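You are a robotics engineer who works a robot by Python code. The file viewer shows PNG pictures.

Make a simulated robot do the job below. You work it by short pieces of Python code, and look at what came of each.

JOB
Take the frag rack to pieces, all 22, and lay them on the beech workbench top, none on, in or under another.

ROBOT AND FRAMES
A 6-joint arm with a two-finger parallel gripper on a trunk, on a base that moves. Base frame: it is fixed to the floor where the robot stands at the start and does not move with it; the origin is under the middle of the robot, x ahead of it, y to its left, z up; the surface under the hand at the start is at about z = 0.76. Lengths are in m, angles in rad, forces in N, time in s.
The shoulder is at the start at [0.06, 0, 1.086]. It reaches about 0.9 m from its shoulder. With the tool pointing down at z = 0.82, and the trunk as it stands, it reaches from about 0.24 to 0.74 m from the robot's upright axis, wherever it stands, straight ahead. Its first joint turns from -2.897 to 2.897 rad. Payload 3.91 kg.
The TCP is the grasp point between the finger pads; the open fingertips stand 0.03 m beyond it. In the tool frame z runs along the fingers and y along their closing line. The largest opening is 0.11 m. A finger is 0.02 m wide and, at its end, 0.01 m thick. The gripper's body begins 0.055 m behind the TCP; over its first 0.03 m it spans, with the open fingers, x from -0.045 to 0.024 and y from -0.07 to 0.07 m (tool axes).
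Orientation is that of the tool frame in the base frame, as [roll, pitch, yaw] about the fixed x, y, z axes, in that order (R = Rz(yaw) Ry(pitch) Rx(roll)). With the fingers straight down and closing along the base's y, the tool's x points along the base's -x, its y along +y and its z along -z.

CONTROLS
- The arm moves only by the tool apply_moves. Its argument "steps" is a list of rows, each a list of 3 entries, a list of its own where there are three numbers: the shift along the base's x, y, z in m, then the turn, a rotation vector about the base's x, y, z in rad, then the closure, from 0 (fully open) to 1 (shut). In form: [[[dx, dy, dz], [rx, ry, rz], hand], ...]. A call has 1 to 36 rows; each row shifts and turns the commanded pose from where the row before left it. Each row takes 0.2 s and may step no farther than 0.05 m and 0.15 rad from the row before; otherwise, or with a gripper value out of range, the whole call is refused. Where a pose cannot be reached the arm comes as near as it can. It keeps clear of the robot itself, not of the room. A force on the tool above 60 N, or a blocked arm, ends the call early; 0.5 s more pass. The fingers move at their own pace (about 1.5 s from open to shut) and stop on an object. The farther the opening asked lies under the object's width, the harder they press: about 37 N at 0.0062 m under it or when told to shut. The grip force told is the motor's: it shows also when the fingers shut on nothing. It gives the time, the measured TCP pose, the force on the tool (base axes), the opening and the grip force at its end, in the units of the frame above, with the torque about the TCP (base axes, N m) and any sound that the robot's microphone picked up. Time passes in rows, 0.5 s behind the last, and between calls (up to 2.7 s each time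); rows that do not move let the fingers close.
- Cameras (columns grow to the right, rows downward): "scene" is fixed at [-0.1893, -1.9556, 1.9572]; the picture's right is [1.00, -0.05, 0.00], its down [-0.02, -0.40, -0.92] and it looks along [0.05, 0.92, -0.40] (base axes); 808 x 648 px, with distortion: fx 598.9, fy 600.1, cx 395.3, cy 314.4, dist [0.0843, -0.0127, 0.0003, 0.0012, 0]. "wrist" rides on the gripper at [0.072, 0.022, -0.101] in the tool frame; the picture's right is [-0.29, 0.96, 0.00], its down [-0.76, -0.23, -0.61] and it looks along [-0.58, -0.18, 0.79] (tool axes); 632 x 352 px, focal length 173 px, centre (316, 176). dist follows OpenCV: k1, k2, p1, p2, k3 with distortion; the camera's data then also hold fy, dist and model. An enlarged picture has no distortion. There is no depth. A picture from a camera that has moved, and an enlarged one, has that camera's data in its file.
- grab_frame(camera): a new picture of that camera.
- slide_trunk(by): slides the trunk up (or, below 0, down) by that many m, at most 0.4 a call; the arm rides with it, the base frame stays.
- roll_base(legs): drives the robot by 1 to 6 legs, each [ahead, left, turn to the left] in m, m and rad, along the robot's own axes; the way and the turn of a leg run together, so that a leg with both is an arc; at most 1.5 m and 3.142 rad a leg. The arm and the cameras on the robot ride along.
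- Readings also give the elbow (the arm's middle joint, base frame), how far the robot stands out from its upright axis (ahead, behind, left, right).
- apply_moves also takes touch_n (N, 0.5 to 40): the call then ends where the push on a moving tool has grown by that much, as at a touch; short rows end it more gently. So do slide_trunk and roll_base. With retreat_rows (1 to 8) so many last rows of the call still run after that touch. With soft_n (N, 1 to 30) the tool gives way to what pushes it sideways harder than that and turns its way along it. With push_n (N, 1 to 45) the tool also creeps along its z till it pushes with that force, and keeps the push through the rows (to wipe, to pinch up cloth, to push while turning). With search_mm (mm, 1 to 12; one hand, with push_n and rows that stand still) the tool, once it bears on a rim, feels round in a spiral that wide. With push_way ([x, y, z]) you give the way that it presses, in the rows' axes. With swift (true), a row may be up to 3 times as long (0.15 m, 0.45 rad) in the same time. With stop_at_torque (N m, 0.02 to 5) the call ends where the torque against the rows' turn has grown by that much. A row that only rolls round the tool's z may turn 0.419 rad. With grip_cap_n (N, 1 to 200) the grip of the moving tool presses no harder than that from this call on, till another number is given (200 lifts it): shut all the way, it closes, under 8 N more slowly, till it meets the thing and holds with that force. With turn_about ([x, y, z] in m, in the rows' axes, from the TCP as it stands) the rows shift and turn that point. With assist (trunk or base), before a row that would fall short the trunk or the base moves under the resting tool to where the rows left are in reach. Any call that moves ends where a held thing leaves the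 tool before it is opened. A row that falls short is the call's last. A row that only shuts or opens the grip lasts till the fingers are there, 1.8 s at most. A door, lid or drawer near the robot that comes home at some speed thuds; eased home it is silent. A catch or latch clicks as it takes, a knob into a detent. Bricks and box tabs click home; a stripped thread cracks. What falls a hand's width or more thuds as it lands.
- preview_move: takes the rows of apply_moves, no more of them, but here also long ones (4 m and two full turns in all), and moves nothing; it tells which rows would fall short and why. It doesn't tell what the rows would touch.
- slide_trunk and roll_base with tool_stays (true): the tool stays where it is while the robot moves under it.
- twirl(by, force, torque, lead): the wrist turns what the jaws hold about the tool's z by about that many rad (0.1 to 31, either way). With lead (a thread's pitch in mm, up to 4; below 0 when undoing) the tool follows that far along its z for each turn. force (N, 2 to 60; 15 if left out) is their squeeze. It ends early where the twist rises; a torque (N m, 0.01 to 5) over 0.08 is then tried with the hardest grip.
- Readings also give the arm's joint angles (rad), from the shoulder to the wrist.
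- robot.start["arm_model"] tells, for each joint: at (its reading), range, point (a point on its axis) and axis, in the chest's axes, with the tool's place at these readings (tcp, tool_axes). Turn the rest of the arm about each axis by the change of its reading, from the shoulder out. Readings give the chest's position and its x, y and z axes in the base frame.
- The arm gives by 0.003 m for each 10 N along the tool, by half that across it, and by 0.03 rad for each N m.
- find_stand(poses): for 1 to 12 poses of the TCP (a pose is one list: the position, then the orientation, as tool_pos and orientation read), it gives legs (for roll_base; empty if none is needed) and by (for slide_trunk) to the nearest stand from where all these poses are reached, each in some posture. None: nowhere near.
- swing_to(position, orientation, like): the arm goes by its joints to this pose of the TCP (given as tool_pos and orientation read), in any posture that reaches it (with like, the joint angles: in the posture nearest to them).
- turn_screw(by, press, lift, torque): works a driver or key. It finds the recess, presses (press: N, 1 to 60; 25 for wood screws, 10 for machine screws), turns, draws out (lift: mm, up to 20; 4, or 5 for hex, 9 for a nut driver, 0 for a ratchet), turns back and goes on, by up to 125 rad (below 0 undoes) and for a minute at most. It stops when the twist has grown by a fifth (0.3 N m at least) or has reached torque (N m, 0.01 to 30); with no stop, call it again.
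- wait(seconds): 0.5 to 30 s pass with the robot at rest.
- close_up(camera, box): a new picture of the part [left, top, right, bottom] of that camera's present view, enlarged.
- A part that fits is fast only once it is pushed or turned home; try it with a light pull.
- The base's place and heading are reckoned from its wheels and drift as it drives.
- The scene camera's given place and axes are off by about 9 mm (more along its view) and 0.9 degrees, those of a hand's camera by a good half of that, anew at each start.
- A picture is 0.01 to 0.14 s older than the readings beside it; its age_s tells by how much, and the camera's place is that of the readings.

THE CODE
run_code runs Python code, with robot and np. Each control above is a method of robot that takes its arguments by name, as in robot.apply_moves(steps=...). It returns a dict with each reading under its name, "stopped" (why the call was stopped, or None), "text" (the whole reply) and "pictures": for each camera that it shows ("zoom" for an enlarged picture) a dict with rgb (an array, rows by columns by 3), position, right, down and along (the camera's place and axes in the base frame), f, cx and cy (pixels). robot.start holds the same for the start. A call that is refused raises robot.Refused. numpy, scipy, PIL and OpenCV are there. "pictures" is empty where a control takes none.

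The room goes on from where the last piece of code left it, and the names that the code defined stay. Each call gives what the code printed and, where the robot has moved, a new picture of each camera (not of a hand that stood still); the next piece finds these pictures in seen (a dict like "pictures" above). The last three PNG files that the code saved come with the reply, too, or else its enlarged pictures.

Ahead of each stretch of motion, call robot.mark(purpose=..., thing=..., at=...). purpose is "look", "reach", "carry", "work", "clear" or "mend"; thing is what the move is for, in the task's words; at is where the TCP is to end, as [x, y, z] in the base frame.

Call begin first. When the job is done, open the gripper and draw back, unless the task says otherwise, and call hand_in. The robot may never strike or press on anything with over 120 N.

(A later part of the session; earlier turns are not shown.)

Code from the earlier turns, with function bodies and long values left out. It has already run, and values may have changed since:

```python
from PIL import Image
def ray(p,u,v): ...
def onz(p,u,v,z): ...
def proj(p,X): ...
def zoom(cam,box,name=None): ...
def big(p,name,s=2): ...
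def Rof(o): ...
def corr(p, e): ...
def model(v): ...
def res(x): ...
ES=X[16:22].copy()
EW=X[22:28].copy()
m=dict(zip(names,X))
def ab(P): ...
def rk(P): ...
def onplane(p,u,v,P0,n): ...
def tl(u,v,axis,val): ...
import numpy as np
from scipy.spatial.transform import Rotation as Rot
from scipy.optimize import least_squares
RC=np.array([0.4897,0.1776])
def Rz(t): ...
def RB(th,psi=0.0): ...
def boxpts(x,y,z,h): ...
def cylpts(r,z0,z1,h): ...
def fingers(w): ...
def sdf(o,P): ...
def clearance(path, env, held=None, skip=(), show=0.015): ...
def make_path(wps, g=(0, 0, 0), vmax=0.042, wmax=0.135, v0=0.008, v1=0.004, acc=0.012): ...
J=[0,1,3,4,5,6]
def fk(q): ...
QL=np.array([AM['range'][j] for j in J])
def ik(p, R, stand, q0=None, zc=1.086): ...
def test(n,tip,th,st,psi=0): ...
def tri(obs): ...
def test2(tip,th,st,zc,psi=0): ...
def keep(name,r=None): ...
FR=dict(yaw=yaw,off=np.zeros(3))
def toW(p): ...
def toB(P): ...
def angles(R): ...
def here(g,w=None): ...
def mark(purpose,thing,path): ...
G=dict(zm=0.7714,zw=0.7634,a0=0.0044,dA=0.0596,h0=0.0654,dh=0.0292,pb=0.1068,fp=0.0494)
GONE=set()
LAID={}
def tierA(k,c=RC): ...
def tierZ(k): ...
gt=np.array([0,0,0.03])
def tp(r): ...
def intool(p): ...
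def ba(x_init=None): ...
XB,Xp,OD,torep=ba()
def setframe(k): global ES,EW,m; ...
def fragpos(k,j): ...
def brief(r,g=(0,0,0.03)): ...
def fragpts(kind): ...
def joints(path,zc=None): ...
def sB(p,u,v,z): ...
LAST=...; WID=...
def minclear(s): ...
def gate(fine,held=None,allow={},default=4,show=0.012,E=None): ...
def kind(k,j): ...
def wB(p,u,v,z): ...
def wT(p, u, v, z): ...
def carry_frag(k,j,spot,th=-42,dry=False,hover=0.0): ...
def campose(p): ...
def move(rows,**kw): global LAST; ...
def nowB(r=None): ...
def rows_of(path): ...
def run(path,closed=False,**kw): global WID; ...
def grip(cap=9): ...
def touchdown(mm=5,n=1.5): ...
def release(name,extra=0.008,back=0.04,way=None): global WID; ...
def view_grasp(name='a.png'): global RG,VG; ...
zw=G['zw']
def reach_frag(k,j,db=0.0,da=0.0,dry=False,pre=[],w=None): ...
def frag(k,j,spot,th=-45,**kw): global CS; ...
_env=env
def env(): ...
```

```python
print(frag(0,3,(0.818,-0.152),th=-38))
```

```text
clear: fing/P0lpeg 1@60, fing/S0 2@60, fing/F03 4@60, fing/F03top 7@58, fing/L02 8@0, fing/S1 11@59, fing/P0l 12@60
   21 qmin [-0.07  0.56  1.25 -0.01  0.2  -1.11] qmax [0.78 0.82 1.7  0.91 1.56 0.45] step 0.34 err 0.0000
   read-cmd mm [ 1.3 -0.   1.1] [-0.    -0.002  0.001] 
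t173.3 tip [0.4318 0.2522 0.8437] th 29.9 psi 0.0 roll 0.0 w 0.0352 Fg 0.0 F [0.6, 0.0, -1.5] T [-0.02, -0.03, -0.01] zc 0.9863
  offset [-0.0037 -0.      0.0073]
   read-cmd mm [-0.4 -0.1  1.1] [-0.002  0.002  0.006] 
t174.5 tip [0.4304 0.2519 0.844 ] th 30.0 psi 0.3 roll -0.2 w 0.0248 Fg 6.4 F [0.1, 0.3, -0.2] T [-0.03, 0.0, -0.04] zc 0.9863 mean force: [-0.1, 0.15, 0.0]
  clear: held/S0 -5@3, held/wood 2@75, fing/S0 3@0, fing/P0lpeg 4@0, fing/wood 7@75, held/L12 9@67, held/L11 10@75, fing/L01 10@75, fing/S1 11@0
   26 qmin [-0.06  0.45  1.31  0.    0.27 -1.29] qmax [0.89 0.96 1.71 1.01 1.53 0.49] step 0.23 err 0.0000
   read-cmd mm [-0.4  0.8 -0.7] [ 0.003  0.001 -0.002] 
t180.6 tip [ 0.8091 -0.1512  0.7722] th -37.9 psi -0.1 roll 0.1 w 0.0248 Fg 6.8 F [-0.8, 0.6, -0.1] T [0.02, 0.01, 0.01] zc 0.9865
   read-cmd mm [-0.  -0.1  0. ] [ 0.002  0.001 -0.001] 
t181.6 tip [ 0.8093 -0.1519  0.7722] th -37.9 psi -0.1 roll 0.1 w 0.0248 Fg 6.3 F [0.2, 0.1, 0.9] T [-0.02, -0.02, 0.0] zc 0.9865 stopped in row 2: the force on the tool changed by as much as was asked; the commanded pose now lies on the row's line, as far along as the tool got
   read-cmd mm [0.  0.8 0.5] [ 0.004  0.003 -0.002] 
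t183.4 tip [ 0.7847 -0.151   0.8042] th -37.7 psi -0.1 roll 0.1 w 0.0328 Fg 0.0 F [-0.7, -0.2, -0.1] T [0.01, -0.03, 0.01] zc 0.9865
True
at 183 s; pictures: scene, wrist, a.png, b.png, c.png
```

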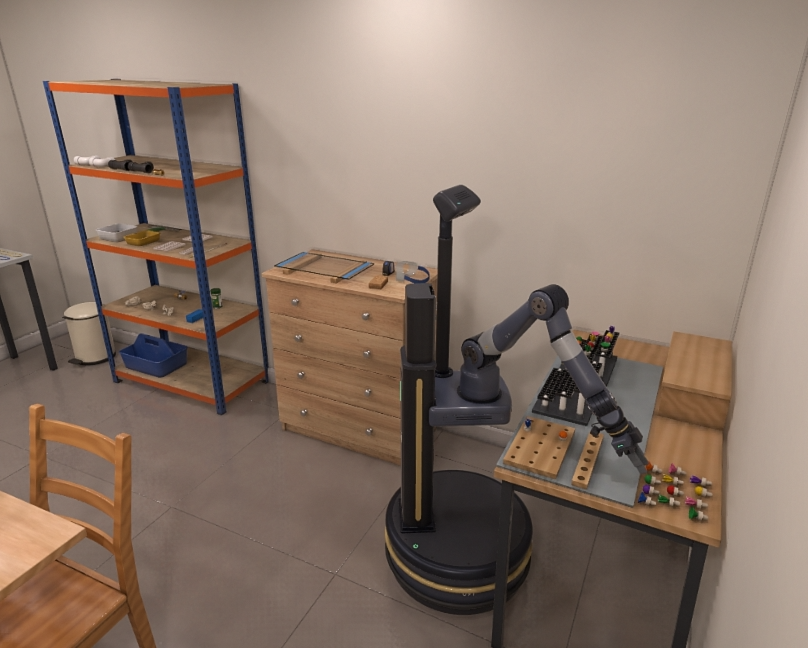

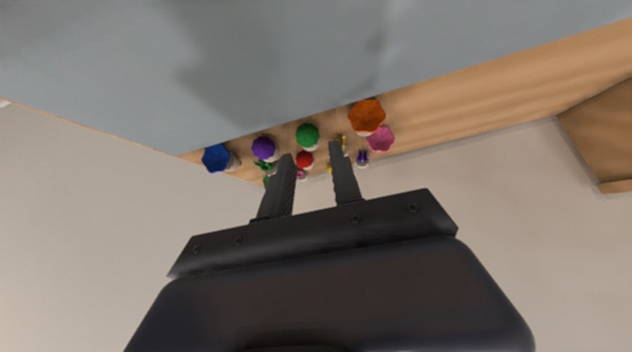

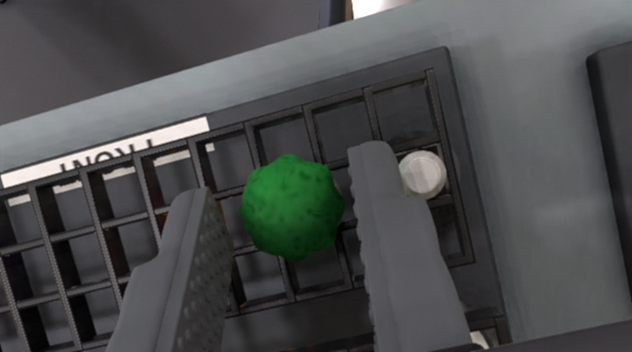

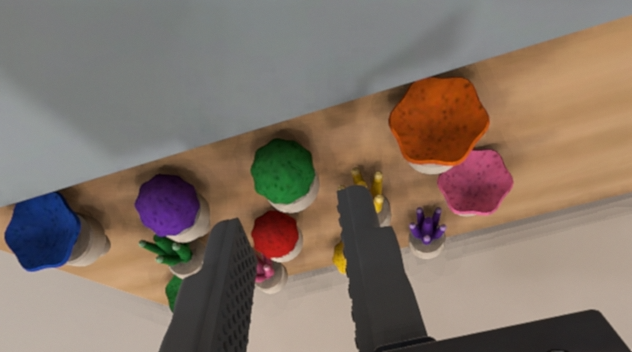

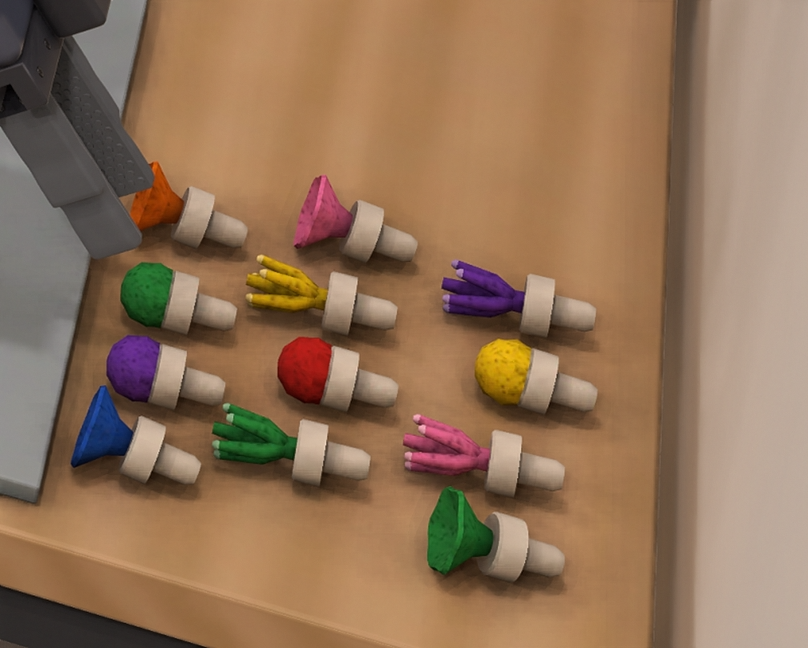

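```python
st=toB(np.r_[LAST['chest position'][:2],0]); print('stand',st, LAST['robot x, y, heading'])
d=Rz(FR['yaw'])@np.array([0.16-st[0],0.36-st[1],0]); hd=LAST['robot x, y, heading'][2]; d=Rz(-hd)@d; print(d)
p,R=nowB(); db=np.array([0.16-st[0],0.36-st[1],0])
fine=[(p+[0,0,.12*t],R,WID) for t in np.linspace(0,1,8)]+[(p+[0,0,.12]+db*t,R,WID) for t in np.linspace(0,1,25)]
gate(fine,show=0.05,default=8)
robot.mark(purpose='reach',thing='top shelf',at=[float(v) for v in toW([tierA(2),RC[1],tierZ(2)+0.021])])
LAST=robot.slide_trunk(by=0.12); brief(LAST)
LAST=robot.roll_base(legs=[[float(d[0]),float(d[1]),0.0]]); print(LAST['text'])
CMD=list(tp(LAST)); brief(LAST)
```

```text
stand [ 0.1517 -0.0027  0.    ] [0.1273, -0.0789, -0.001]
[0.1841 0.3126 0.    ]
  clear: fing/L03 16@0, fing/L02 16@0, fing/L01 19@0, fing/riser 20@32, fing/mat 28@0, fing/wood 38@0, fing/L12 45@0
t185.5 tip [ 0.7845 -0.1513  0.9241] th -37.6 psi -0.2 roll 0.0 w 0.0328 Fg 0.1 F [-0.2, 0.4, 0.0] T [0.03, -0.03, 0.03] zc 1.104
t: 187.9
tool_pos: [0.7699, -0.2003, 0.9464]
orientation: [3.141, 0.657, 2.614]
ft_force: [-0.4, 0.2, 0.5]
ft_torque: [0.02, -0.03, 0.01]
grip_width: 0.0328
finger_force: 0.0
joint angles: [0.902, 0.848, 0.0, 1.499, 0.948, 0.288, -1.236]
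elbow: [0.5266, 0.0319, 1.3683]
trunk travel left (down, up): [-0.543, 0.047]
robot x, y, heading: [0.3079, 0.2351, -0.006]
stands out: [0.498, 0.296, 0.296, 0.474]
chest position: [0.3123, 0.2339, 1.1032]
chest axes: [[1.0, -0.0077, -0.0004], [0.0077, 1.0, 0.0008], [0.0003, -0.0008, 1.0]]
t187.9 tip [0.7875 0.2015 0.9226] th -37.6 psi -1.0 roll 0.0 w 0.0328 Fg 0.0 F [-0.4, 0.2, 0.5] T [0.02, -0.03, 0.01] zc 1.1032
at 188 s; pictures: scene, wrist
```

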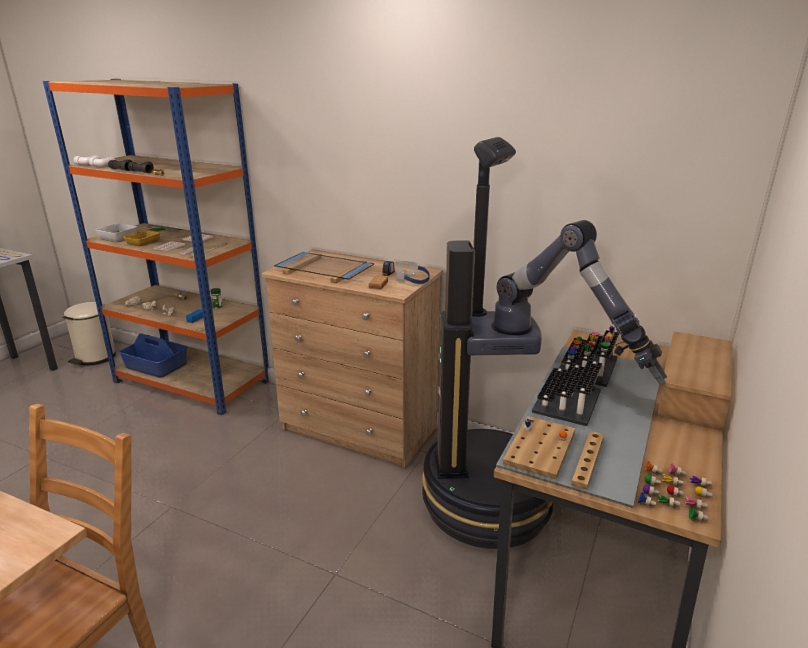

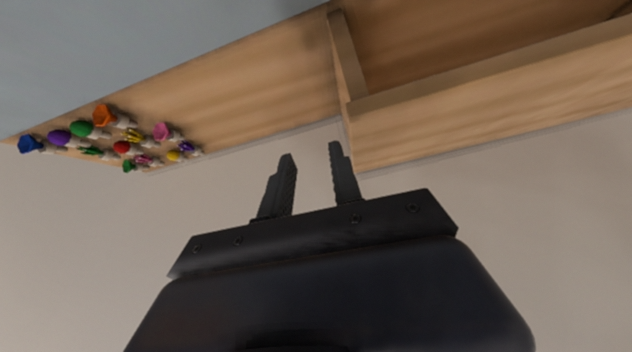

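```python
def links(path,E=None):
    r=LAST; q=np.array(r['joint angles'])[J]; C=np.array(r['chest axes']).T; c0=np.array(r['chest position']); E=E or env(); best={}
    for i,(p,R,w) in enumerate(path):
        pc=C.T@(toW(p)-c0); Rc=C.T@Rz(FR['yaw'])@R
        def f(x):
            a,b,_=fk(x); return np.r_[a-pc,0.3*Rot.from_matrix(b@Rc.T).as_rotvec()]
        q=least_squares(f,np.clip(q,QL[:,0]+1e-3,QL[:,1]-1e-3),bounds=(QL[:,0],QL[:,1])).x
        el=toB(C@fk(q)[2]+c0); sh=toB(C@np.array([.06,0,0])+c0); wr=p-R[:,2]*.205; t=np.linspace(0,1,12)[:,None]
        P=np.vstack([sh+(el-sh)*t,el+(wr-el)*t])
        for n,o in E.items():
            d=sdf(o,P).min()-0.058
            if d<best.get(n,(0.05,))[0]: best[n]=(d,i)
    return ', '.join(f'{n} {1000*d:.0f}@{i}' for n,(d,i) in sorted(best.items(),key=lambda t:t[1][0])[:4])
tipA=np.array([tierA(2),RC[1]+0.03,tierZ(2)-0.010+0.0015+0.0042])
path,fine=make_path([here(gt),(0.66,0.21,0.955,-28,-50,0.066,.08),(tipA[0],tipA[1]+0.004,tipA[2]+0.036,-25,-90,0.066)],g=gt)
gate(fine,show=.03,default=10); print(len(path),joints(path),links(path))
mark('reach','top shelf',path); run(path)
RD3=LAST; v3=robot.grab_frame(camera='wrist')['pictures']['wrist']
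v3a=zoom('wrist',[160,20,480,198]); big(v3a,'a.png')
s3=zoom('scene',[522,335,632,423]); big(s3,'c.png')
```

```text
clear: fing/riser 21@0, fing/S2 28@51
18 qmin [ 0.71  0.57  1.5  -0.75  0.16 -1.23] qmax [0.9  0.85 1.92 0.95 0.68 1.93] step 0.68 err 0.0000 
   read-cmd mm [-0.8 -1.8  1.5] [-0.003  0.     0.003] 
t191.6 tip [0.5533 0.2098 0.9273] th -25.2 psi -89.8 roll 0.1 w 0.0659 Fg 0.1 F [-0.7, -1.1, 0.5] T [-0.04, -0.02, 0.01] zc 1.1043
at 192 s; pictures: scene, wrist, a.png, c.png
```

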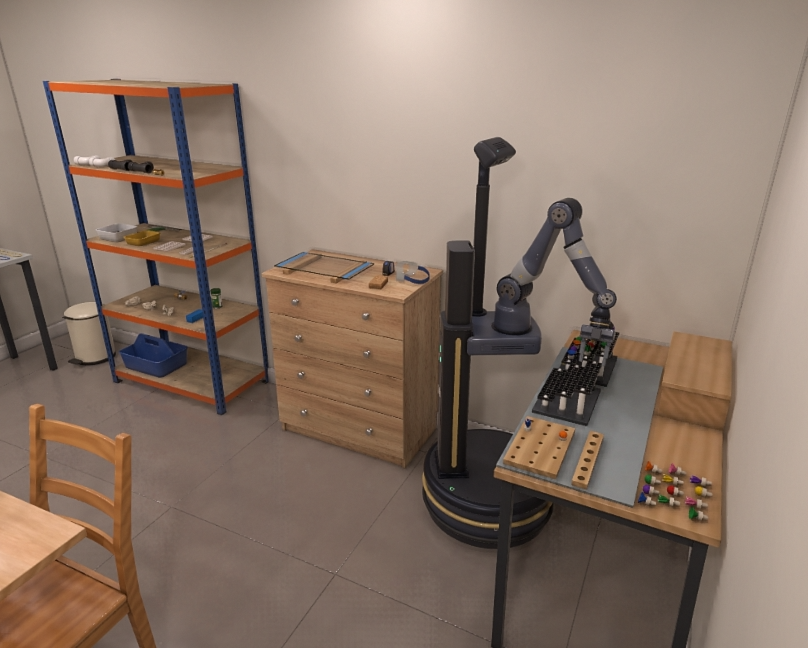

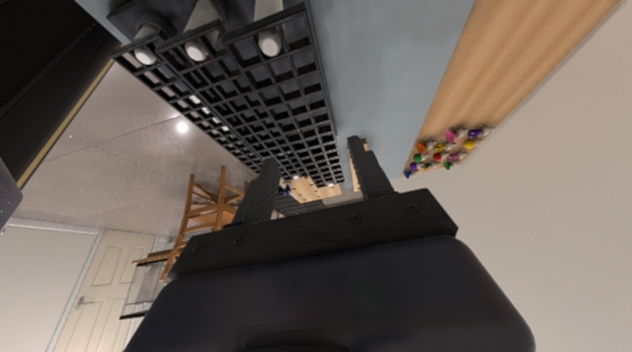

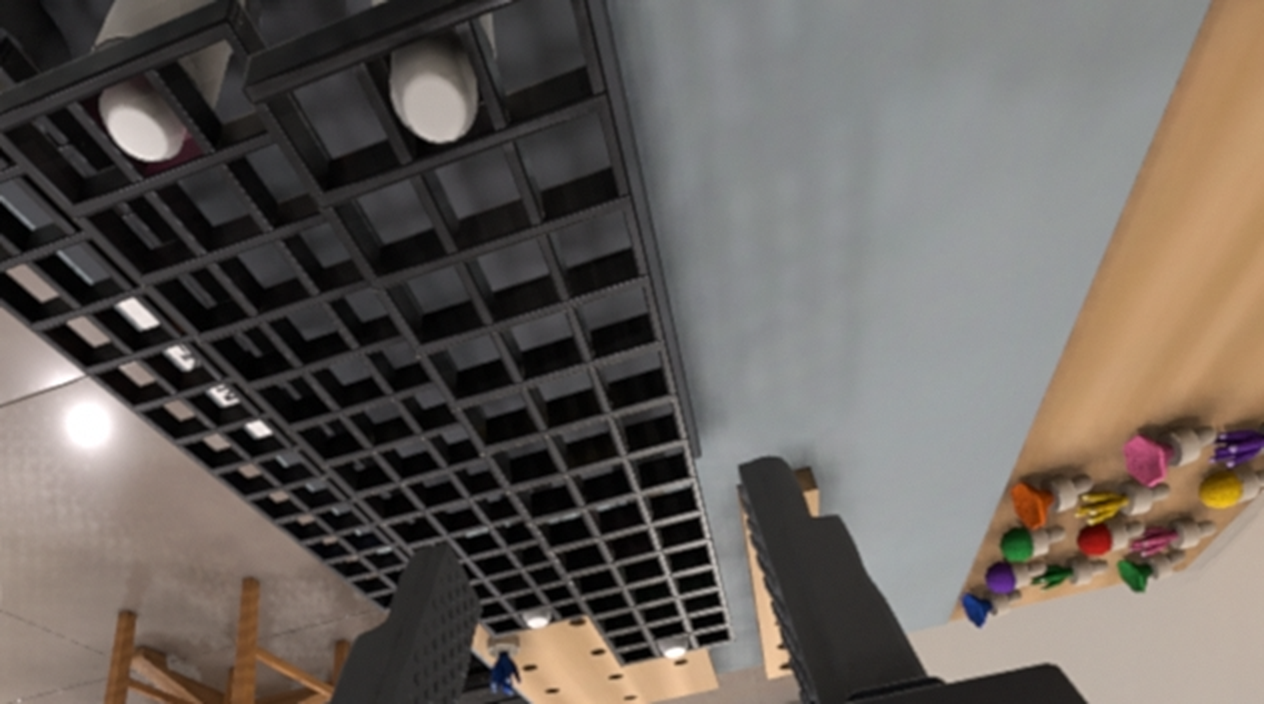

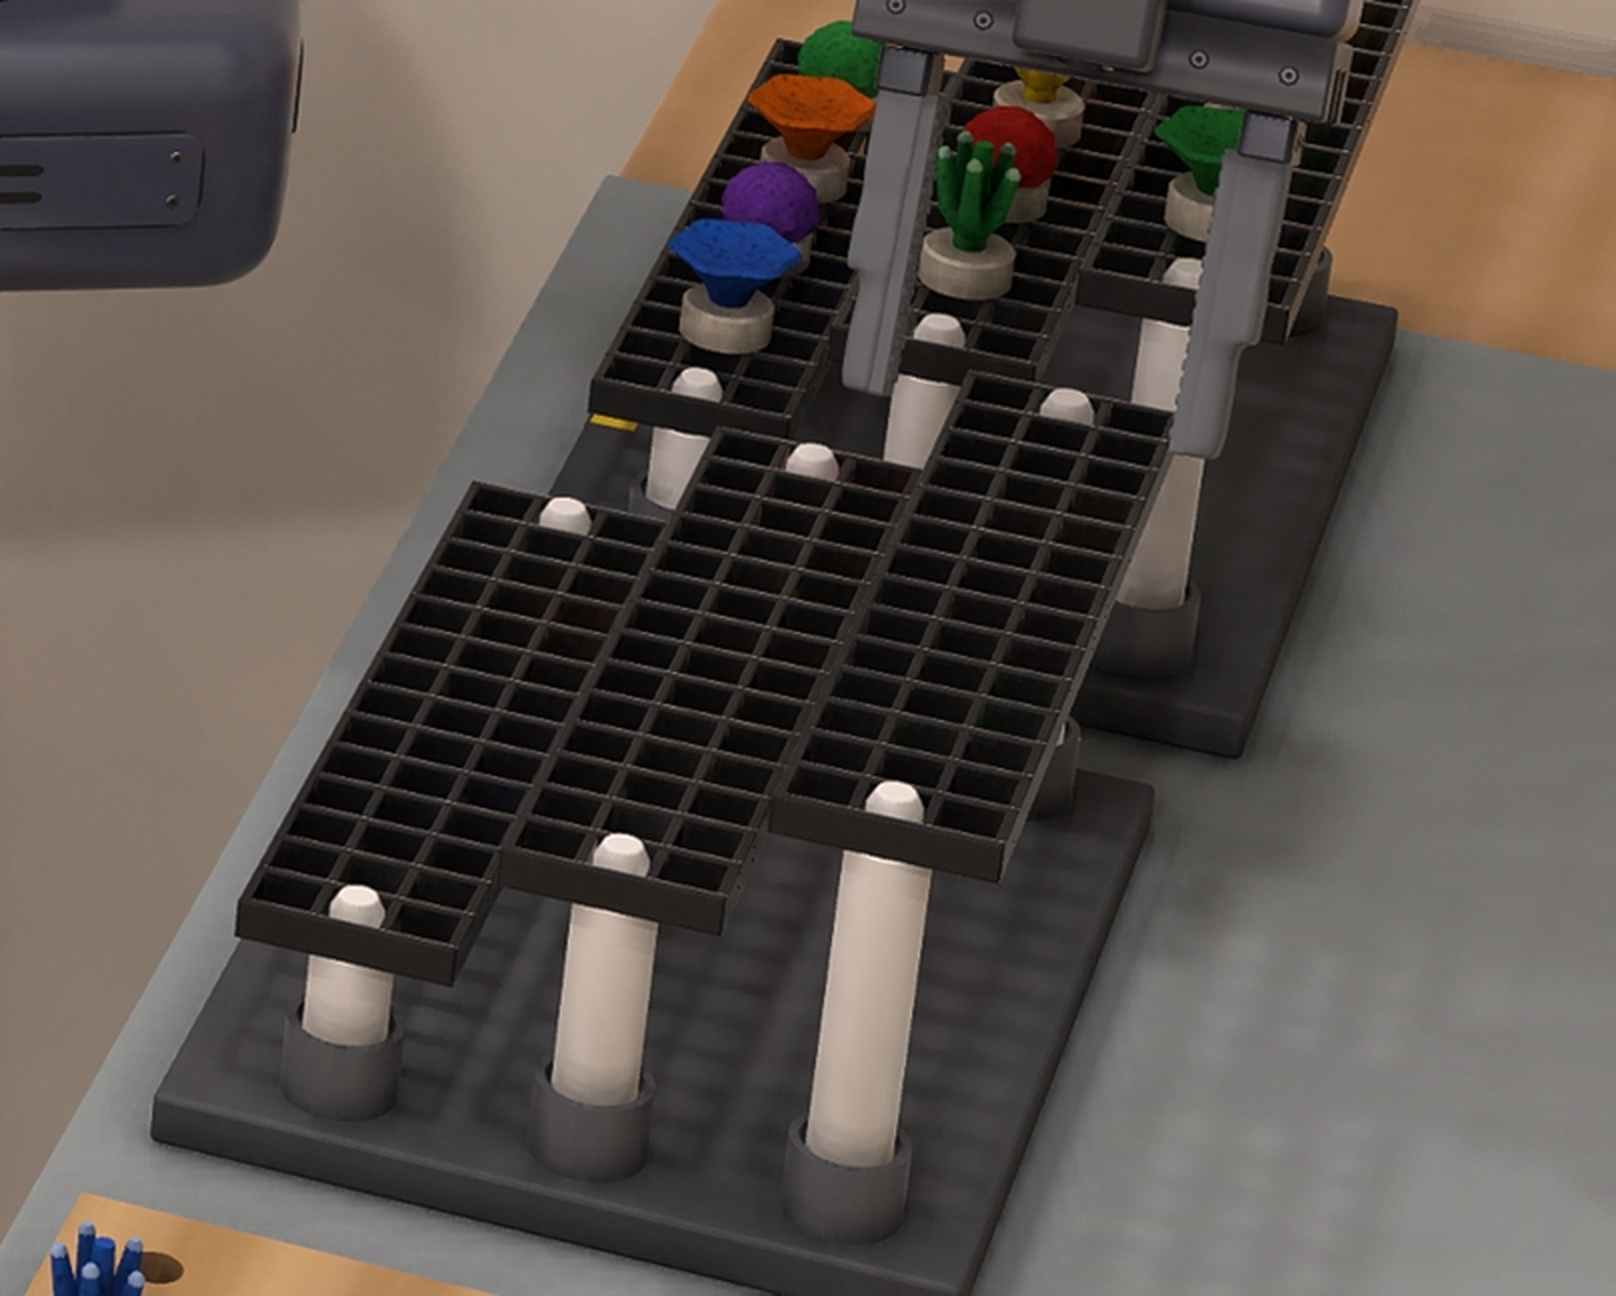

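```python
from PIL import ImageDraw
def overlay(p,name,pts=None,segs=(),s=2):
    q=corr(p,EW); im=Image.fromarray(p['rgb']).resize((p['rgb'].shape[1]*s,p['rgb'].shape[0]*s),Image.LANCZOS); dr=ImageDraw.Draw(im)
    for P in (pts or []):
        if (toW(P)-q['position'])@q['along']>0.01:
            u,v=proj(q,toW(P))*s; dr.line([u-5,v,u+5,v],fill=(255,0,0)); dr.line([u,v-5,u,v+5],fill=(255,0,0))
    for A,B in segs:
        L=[np.array(A)+(np.array(B)-np.array(A))*t for t in np.linspace(0,1,30)]
        L=[tuple(proj(q,toW(P))*s) for P in L if (toW(P)-q['position'])@q['along']>0.01]
        if len(L)>1: dr.line(L,fill=(0,255,0))
    im.save(name)
def modelB():
    v=XB[:16].copy(); v[0:3]=[RC[0],RC[1],0]; return model(v)
MB=modelB()
v3b=zoom('wrist',[100,0,330,128]); overlay(v3b,'a.png',list(MB.values()))
v3c=zoom('wrist',[250,120,400,204]); overlay(v3c,'b.png',list(MB.values()))
```

```text
at 192 s; pictures: a.png, b.png
```

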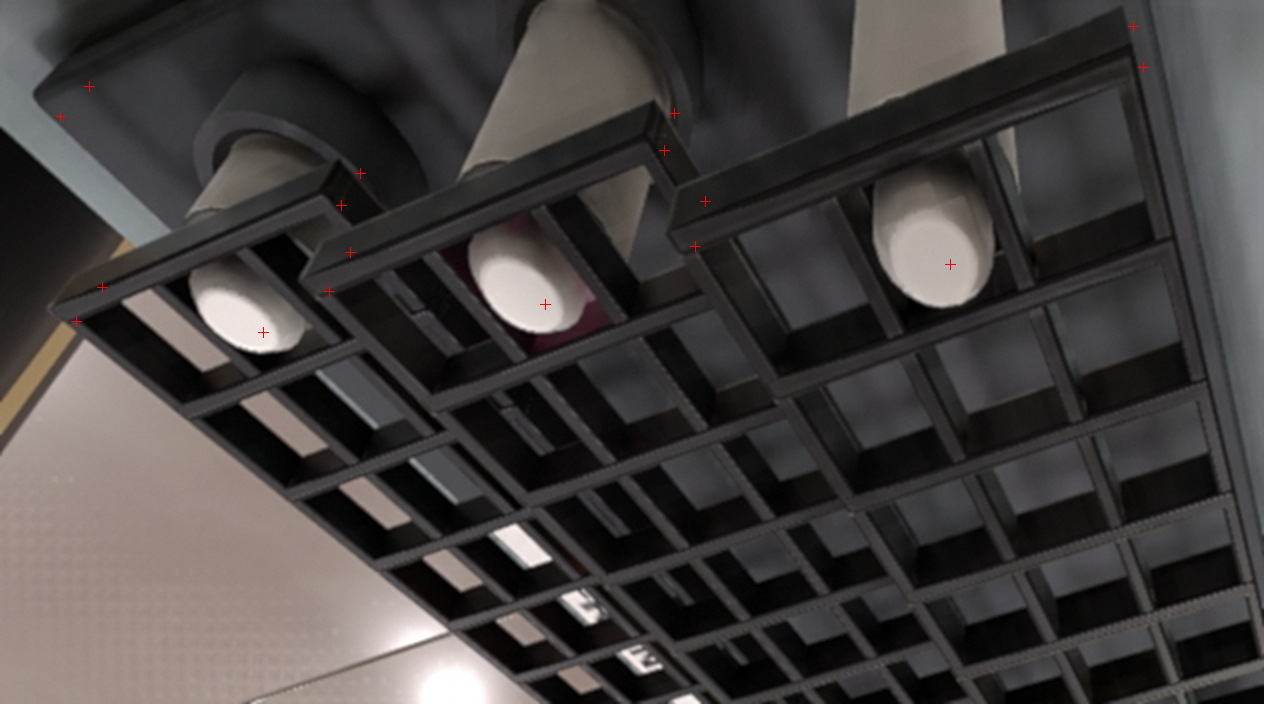

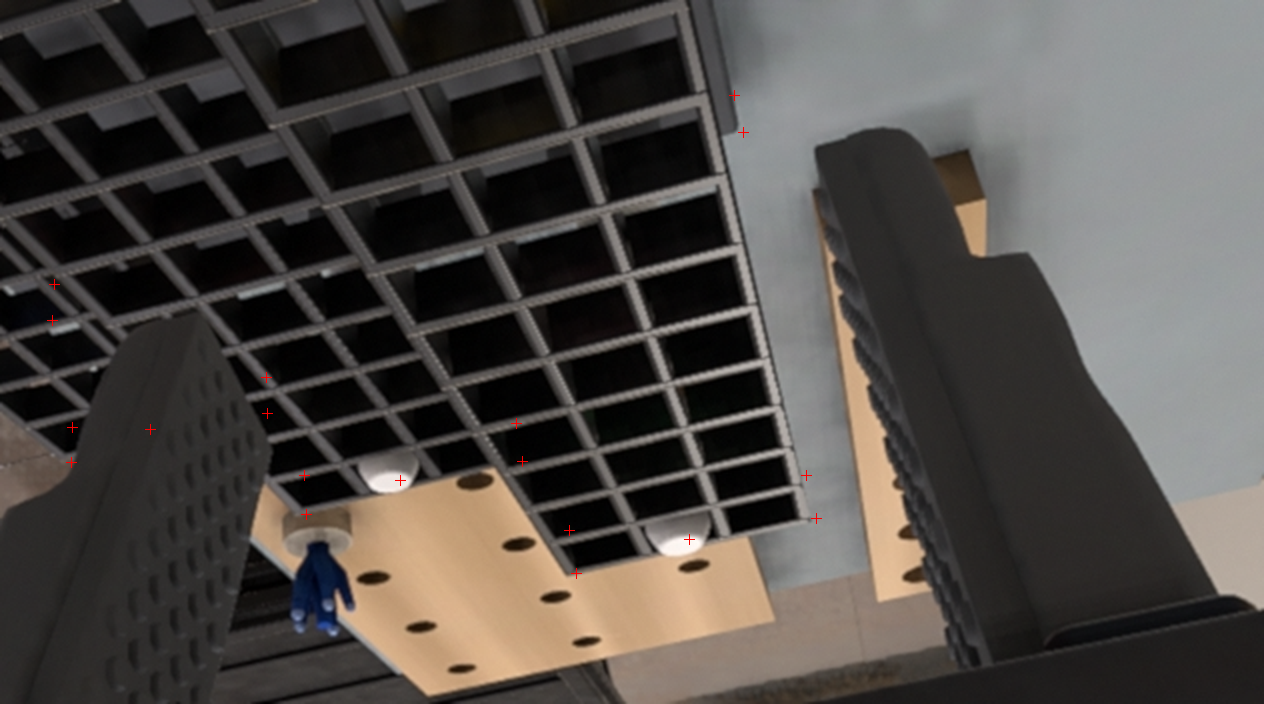

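```python
REG=[('v3',v3b,dict(S0flt=(48,309),S0blb=(339,158),S1flt=(301,280),S1blb=(654,100),S2flt=(669,237),S2flb=(680,187),S2blb=(1122,8),G0l=(240,319),G1l=(521,291),G2l=(931,256),Pflt=(32,96))),
('v3',v3c,dict(S2frt=(570,576),S2brt=(809,521),G2r=(680,543),G1r=(391,482),Pbrt=(738,131)))]
def register(REG,extra=None):
    y0,o0=FR['yaw'],FR['off'].copy(); c=np.r_[RC,0]; vs=sorted({v for v,_,_ in REG}); pts=dict(MB); pts.update(extra or {})
    def W_(P,x): return Rz(y0)@(Rz(x[2])@(P-c)+c+[x[0],x[1],x[3]])+o0
    def f(x):
        r=[]; pv=dict(zip(vs,x[4:].reshape(-1,6)))
        for v,p,o in REG:
            q=corr(p,EW+pv[v])
            for k,uv in o.items(): r+=list((proj(q,W_(np.array(pts[k]),x))-np.array(uv)/2)/1.5)
        r+=[x[0]/.01,x[1]/.01,x[2]/.02,x[3]/.0015]
        for v in vs: r+=list(pv[v][:3]/.003)+list(pv[v][3:]/.0007)
        return np.array(r)
    s=least_squares(f,np.zeros(4+6*len(vs)),x_scale=.01,loss='soft_l1'); x=s.x
    print('shift',x[:4],'sd',np.sqrt(np.diag(np.linalg.inv(s.jac.T@s.jac)))[:4],'view',x[4:]); print(np.round(s.fun*1.5,1))
    return y0+x[2],W_(np.zeros(3),x)-[0,0,x[3]],x[3]
ny,no,dz=register(REG)
FR1=dict(FR); FR['yaw']=ny; FR['off']=no
print(FR,dz); brief(LAST); print(here(gt))
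# cross-check with the fixed camera: fingertips
q=corr(s3,ES); p,R=nowB()
for pt in ((-.01,-.033,.03),(-.01,.033,.03)):
    Pb=p+R@np.array(pt); Pt=Rz(m['yaw'])@(Pb-np.r_[RC,0])+[m['x0'],m['y0'],0]; print(proj(q,Pt)*2)
```

```text
shift [-0.0017  0.0022 -0.0024  0.0016] sd [0.0009 0.0008 0.0037 0.0009] view [-0.0029 -0.0008 -0.0032 -0.     -0.0002  0.0001]
[-0.6  0.  -1.3  0.4 -0.2 -0.8 -0.5 -0.7  0.9 -1.7  1.2  0.2 -0.9  0.8 -0.8  1.   0.6  1.1  0.8 -1.5  1.   1.8 -1.5 -0.2  0.1  0.4  0.4 -0.4 -0.5
 -0.4  0.3  0.4 -0.3  0.3 -0.2  1.6 -1.4 -0.4 -1.6 -0.  -0.5  0.3]
{'yaw': np.float64(-0.5128786138767752), 'off': array([-0.0001,  0.0034,  0.    ])} 0.0016447119759170432
t191.6 tip [0.5549 0.2077 0.9273] th -25.2 psi -89.7 roll 0.1 w 0.0659 Fg 0.1 F [-0.7, -1.1, 0.5] T [-0.04, -0.02, 0.01] zc 1.1043
(np.float64(0.5554307092964222), np.float64(0.2091231862056515), np.float64(0.9261894986782561), np.float64(-25.038194109795118), np.float64(-89.8148281333049), np.float64(0.066))
[885.7055 396.4831]
[1167.2062  451.1971]
at 192 s; pictures: none, as the robot has not moved
```

```python
tipA=np.array([tierA(2),RC[1]+0.03,tierZ(2)-0.010+0.0015+0.0042+0.001])
path,fine=make_path([here(gt),(*tipA,-25,-90,0.066)],g=gt,vmax=0.02,v1=0.003)
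gate(fine,show=.02,default=4)
run(path)
w=grip(20)
SH=boxpts((-.1168,.1168),(-.0257,.0257),(-.01,0),.006)
def take_shelf(k):
    # the shelf's top centre in the tool frame; its long axis is the tool's own heading
    p,R=nowB(); th,psi=angles(R); c=np.array([tierA(k),RC[1],tierZ(k)+0.001]); g=R.T@(c-p); g[1]=0
    GONE.add(f'S{k}'); return g,SH@RB(th)+g
if 0.046<w<0.054:
    gS,HELD=take_shelf(2); print(gS)
    h=here(gS,w); path,fine=make_path([h,(h[0],h[1],h[2]+0.024,h[3],h[4],w)],g=gS,vmax=0.008,v0=0.003,v1=0.008,acc=0.004)
    robot.mark(purpose='carry',thing='top shelf',at=[float(v) for v in toW([0.81,0.776,0.793])])
    run(path,closed=True)
s=zoom('scene',[522,335,632,423],'c.png'); a=zoom('wrist',[100,0,420,178],'a.png')
```

```text
clear: fing/S2 7@8
   read-cmd mm [-0.4  1.   1.4] [-0.005  0.001 -0.001] 
t192.7 tip [0.5537 0.2084 0.8923] th -25.3 psi -90.1 roll 0.1 w 0.0659 Fg 0.0 F [0.1, 0.0, 0.7] T [-0.01, -0.01, 0.04] zc 1.1043
   read-cmd mm [-0.4  0.9  1.3] [-0.003  0.002 -0.   ] 
t194.6 tip [0.5535 0.2086 0.8925] th -25.3 psi -90.0 roll 0.0 w 0.0517 Fg 19.0 F [-0.3, -0.6, 1.2] T [0.02, 0.0, -0.01] zc 1.1043 mean force: [0.1, -0.09, 0.68]
[-0.0291  0.      0.0396]
   read-cmd mm [-0.2 -0.5 -0.4] [-0.003  0.     0.   ] 
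t195.8 tip [0.5537 0.2074 0.9152] th -25.3 psi -90.0 roll 0.1 w 0.0517 Fg 17.9 F [-0.8, -0.3, 0.2] T [-0.02, -0.03, 0.0] zc 1.1042
at 196 s; pictures: scene, wrist, c.png, a.png
```

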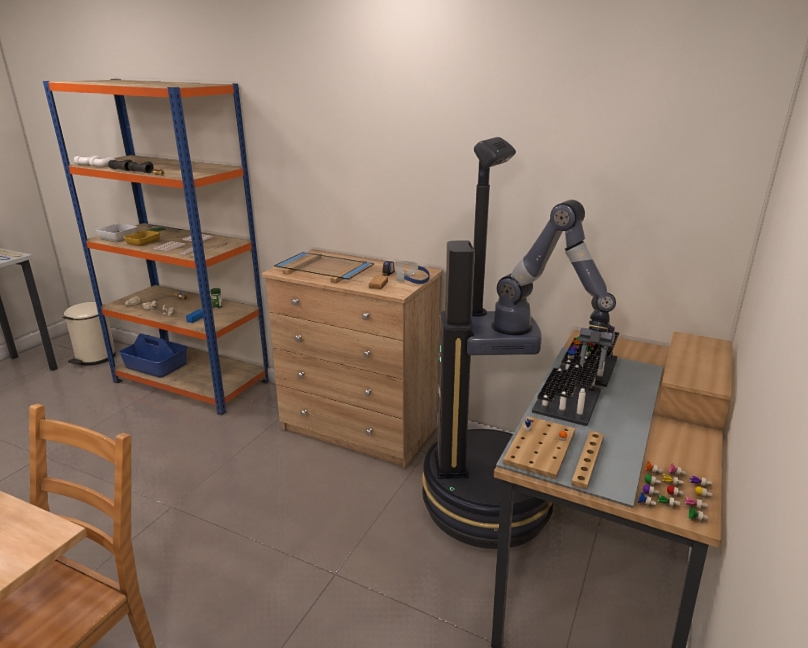

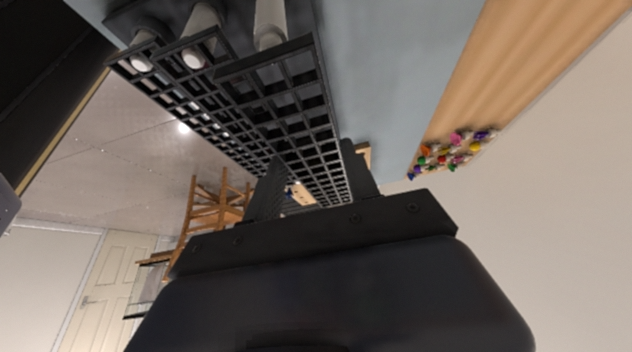

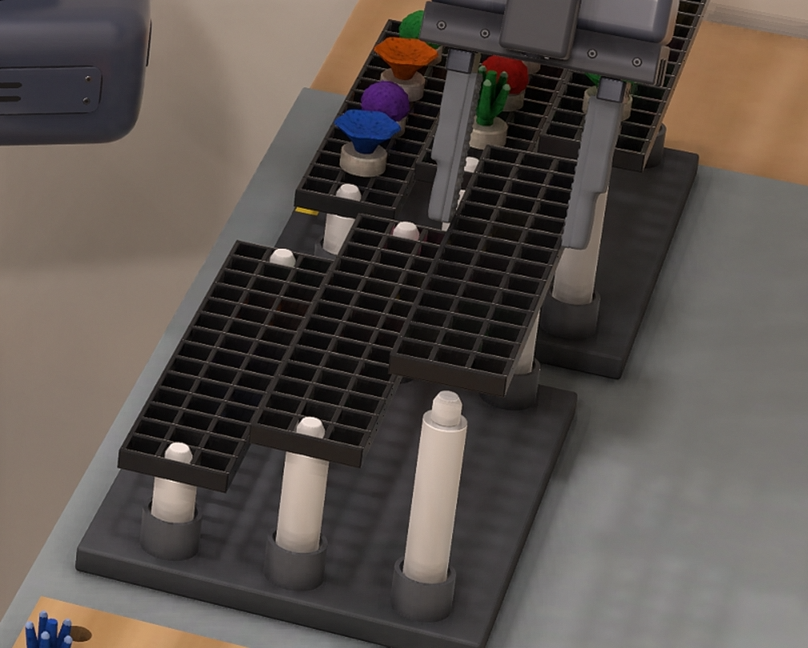

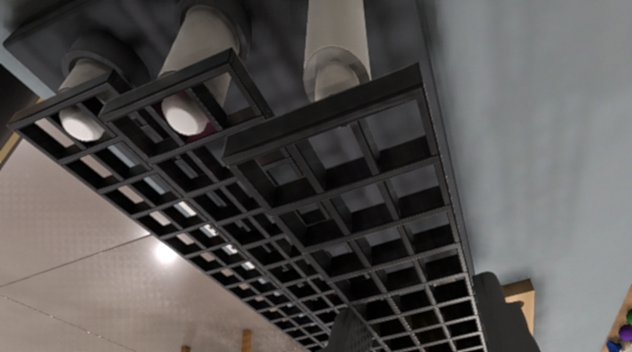

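```python
w=LAST['grip_width']; h=here(gS,w)
path,fine=make_path([h,(0.565,0.215,0.985,-25,-85,w,.05),(0.69,0.60,0.985,-25,-15,w,.12),(0.80,0.762,0.93,-25,0,w)],g=gS,v1=0.008)
gate(fine,held=HELD,show=.035,default=9); print(len(path),joints(path),links(path))
print(robot.preview_move(steps=rows_of(path))['text'])
run(path,closed=True)
RD4=LAST
v4=zoom('wrist',[100,0,560,256]); 
LANE=[((.376,.837,.76),(.98,.837,.76)),((.376,.619,.769),(.771,.619,.769)),((.771,.3,.769),(.771,.619,.769)),((.98,.7,.76),(.98,.837,.76)),((.787,.69,.76),(.98,.69,.76)),((.787,.69,.76),(.787,.69,.897)),((.782,.695,.897),(.98,.695,.897)),((.782,.4,.897),(.782,.695,.897))]
overlay(v4,'a.png',segs=LANE)
s=zoom('scene',[580,270,740,398],'c.png')
```

```text
clear: held/P2lpeg 12@0, held/P2rpeg 12@0, body/wallL 18@60, held/P2l 25@0, held/P2r 25@0, held/riser 31@53, cam/wallL 31@60, fing/wallL 34@60
21 qmin [-0.18  0.41  0.94 -0.75  0.66  0.9 ] qmax [ 0.72  1.06  1.93 -0.37  0.83  1.97] step 0.11 err 0.0000 wallL 18@20
every row is in reach
   read-cmd mm [ 0.7 -0.6  1. ] [-0.001  0.003  0.001] 
t201.0 tip [0.7702 0.7614 0.9274] th -24.9 psi 0.1 roll -0.1 w 0.0517 Fg 18.1 F [-0.6, 0.7, -0.2] T [0.02, 0.01, -0.01] zc 1.1035
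at 201 s; pictures: scene, wrist, a.png, c.png
```

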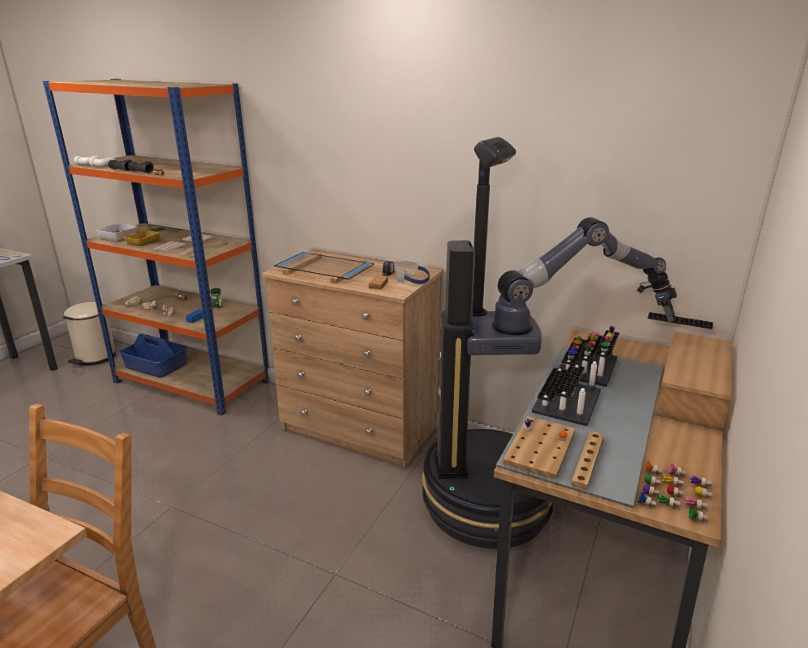

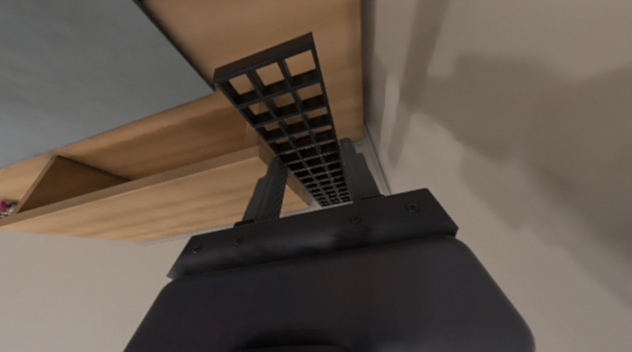

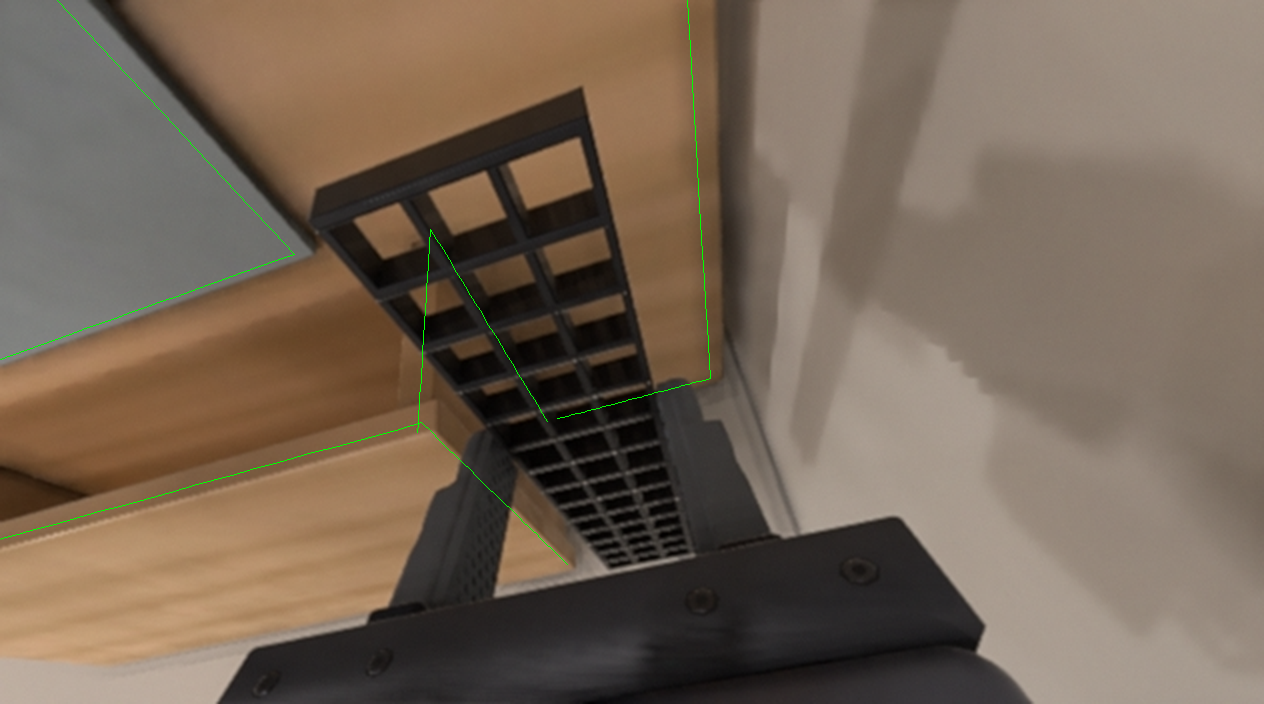

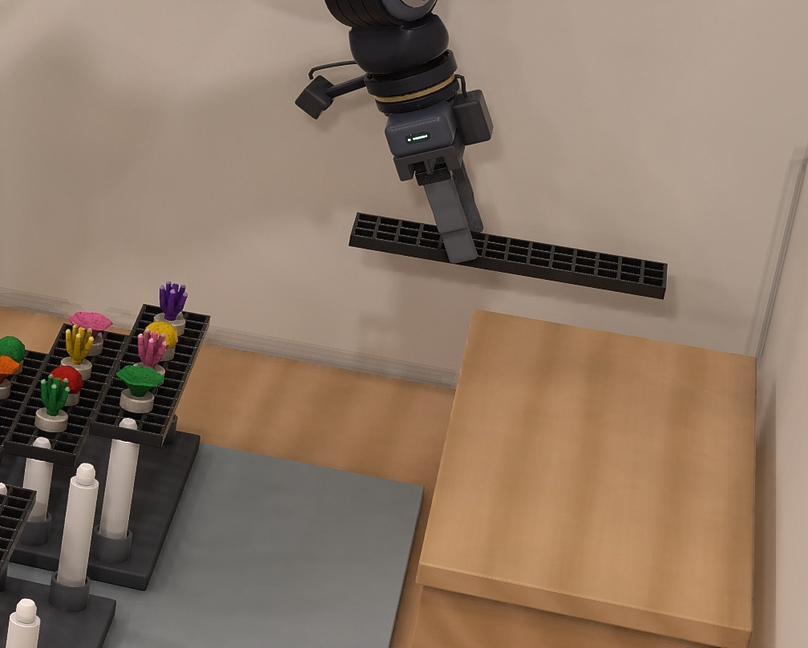

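```python
for z in (0.760,0.763):
    print(z,'edge',wB(v4,717/2,0,z),wB(v4,723/2,378/2,z),'mat',wB(v4,312/2,251/2,z+.008),wB(v4,88/2,0,z+.008),wB(v4,0,365/2,z+.008),'panel',wB(v4,420/2,240/2,z))
for z in (0.895,0.90): print('riser top',wB(v4,437/2,426/2,z),wB(v4,556/2,572/2,z),wB(v4,0,547/2,z))
print('tri riser corner')
q=corr(s,ES); o,d=ray(q,478,311); Tb=lambda P: Rz(m['yaw']).T@(P-[m['x0'],m['y0'],0])+np.r_[RC,0]
for z in (0.89,0.895,0.9): print(Tb(o+d*(z-o[2])/d[2]))
# held shelf in the tool frame, from its near corners
p,R=nowB(); zt=(p+R@gS)[2]
print('shelf corners',wB(v4,310/2,223/2,zt),wB(v4,589/2,114/2,zt),'centre',p+R@gS)
print('scene: shelf top corners',[sB(s,u,v,zt) for u,v in ((351,237),(666,287),(668,264),(357,213))])
v4b=zoom('wrist',[180,50,420,184]); big(v4b,'a.png')
```

```text
0.76 edge [0.7385 0.849  0.76  ] [0.9837 0.8477 0.76  ] mat [0.7729 0.6282 0.768 ] [0.67   0.6277 0.768 ] [0.7745 0.4028 0.768 ] panel [0.7907 0.6813 0.76  ]
0.763 edge [0.7374 0.8483 0.763 ] [0.9797 0.847  0.763 ] mat [0.7714 0.6301 0.771 ] [0.6697 0.6296 0.771 ] [0.7729 0.4074 0.771 ] panel [0.789  0.6825 0.763 ]
riser top [0.7885 0.6978 0.895 ] [0.9961 0.6802 0.895 ] [0.7898 0.4549 0.895 ]
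riser top [0.7827 0.7014 0.9   ] [0.9819 0.6846 0.9   ] [0.7839 0.4683 0.9   ]
tri riser corner
[0.7866 0.7064 0.89  ]
[0.7867 0.6945 0.895 ]
[0.7868 0.6826 0.9   ]
shelf corners [0.6851 0.7349 0.9302] [0.6843 0.7876 0.9302] centre [0.8002 0.7619 0.9302]
scene: shelf top corners [array([0.6832, 0.7213, 0.9302]), array([0.916 , 0.7211, 0.9302]), array([0.9162, 0.7704, 0.9302]), array([0.6821, 0.7763, 0.9302])]
at 201 s; pictures: a.png
```

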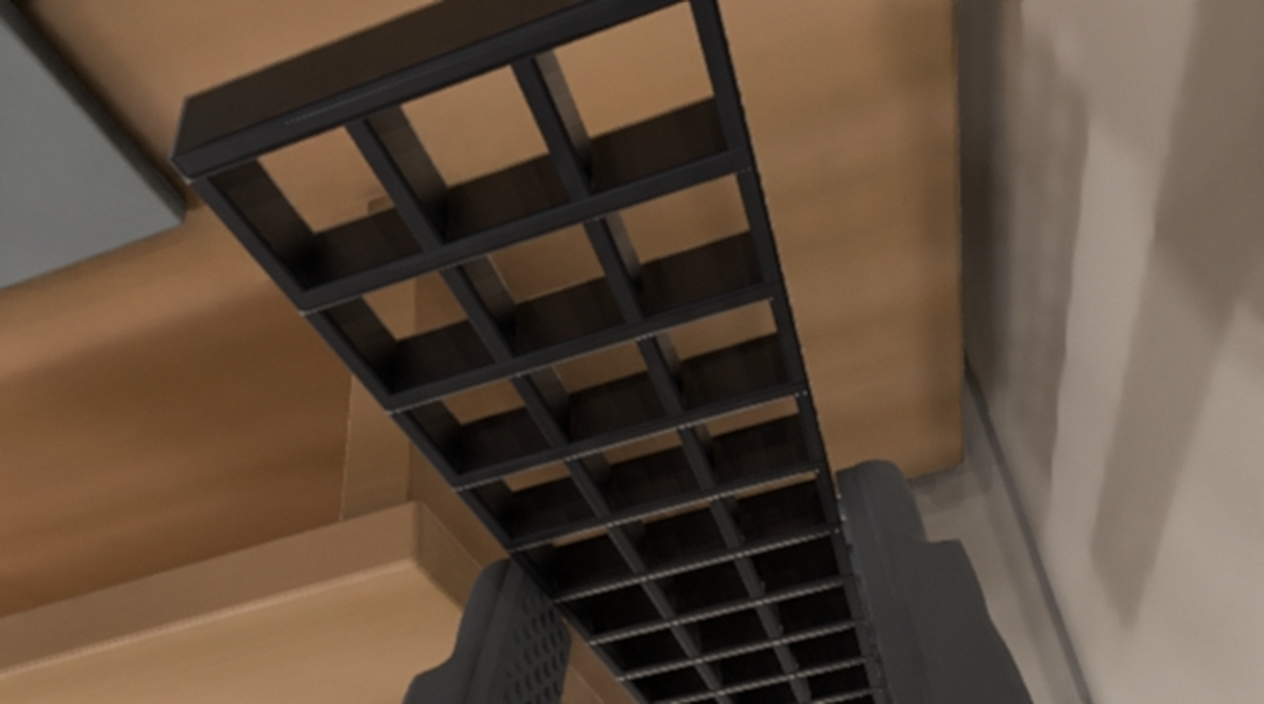

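```python
_env2=env
def env():
    E=_env2(); zw,zm=G['zw'],G['zm']
    E['wood']=('b',(.376,-.31,.70),(.982,.848,zw)); E['mat']=('b',(.376,-.289,zw),(.772,.629,zm)); E['wallL']=('b',(-1,.85,0),(1.2,1.0,2)); E['riser']=('b',(.783,.238,zw),(.982,.702,.899))
    for n in list(E):
        if n.startswith('smp'):
            o=E[n]
            E[n]=('b',(o[1][0],o[1][1]+.002,o[1][2]),(o[2][0],o[2][1]+.009,o[2][2])) if o[0]=='b' else ('c',(o[1][0],o[1][1]+.002+.007*(o[1][1]-.36)/.24),*o[2:])
    return E
w=LAST['grip_width']; h=here(gS,w); zw=G['zw']
path,fine=make_path([h,(0.853,0.786,0.825,-25,0,w,.05),(0.853,0.786,zw+.0155,-25,0,w)],g=gS,v0=0.01,v1=0.003,vmax=0.035)
gate(fine,held=HELD,show=.025,default=4); print(len(path),joints(path),links(path))
pv=robot.preview_move(steps=rows_of(path))['text']; print(pv)
if 'every row' in pv:
    run(path,closed=True)
    if not LAST['stopped']:
        touchdown(9,2.0)
a=zoom('wrist',[160,40,480,218]); big(a,'a.png')
```

```text
clear: held/wood 5@27, body/wallL 6@19, fing/wood 8@27, held/wallB 15@19, cam/wallL 19@19, fing/wallL 22@19
10 qmin [-0.18  1.06  0.51 -0.37  0.81  0.86] qmax [-0.16  1.51  0.94 -0.36  0.83  0.89] step 0.1 err 0.0000 wallL 6@7
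every row is in reach
   read-cmd mm [-0.2 -0.3 -0.7] [-0.001  0.003  0.003] 
t203.2 tip [0.8223 0.7857 0.7712] th -24.9 psi 0.2 roll -0.1 w 0.0517 Fg 18.0 F [0.1, -0.5, -0.8] T [0.03, 0.04, 0.03] zc 1.1035
   read-cmd mm [ 0.6 -0.7  0. ] [-0.003  0.002  0.002] 
t204.7 tip [0.8231 0.7851 0.7676] th -25.0 psi 0.1 roll -0.2 w 0.0517 Fg 18.1 F [0.3, 0.0, 0.5] T [-0.09, -0.06, -0.01] zc 1.1034 stopped in row 5: the force on the tool changed by as much as was asked; the commanded pose now lies on the row's line, as far along as the tool got
at 205 s; pictures: scene, wrist, a.png
```

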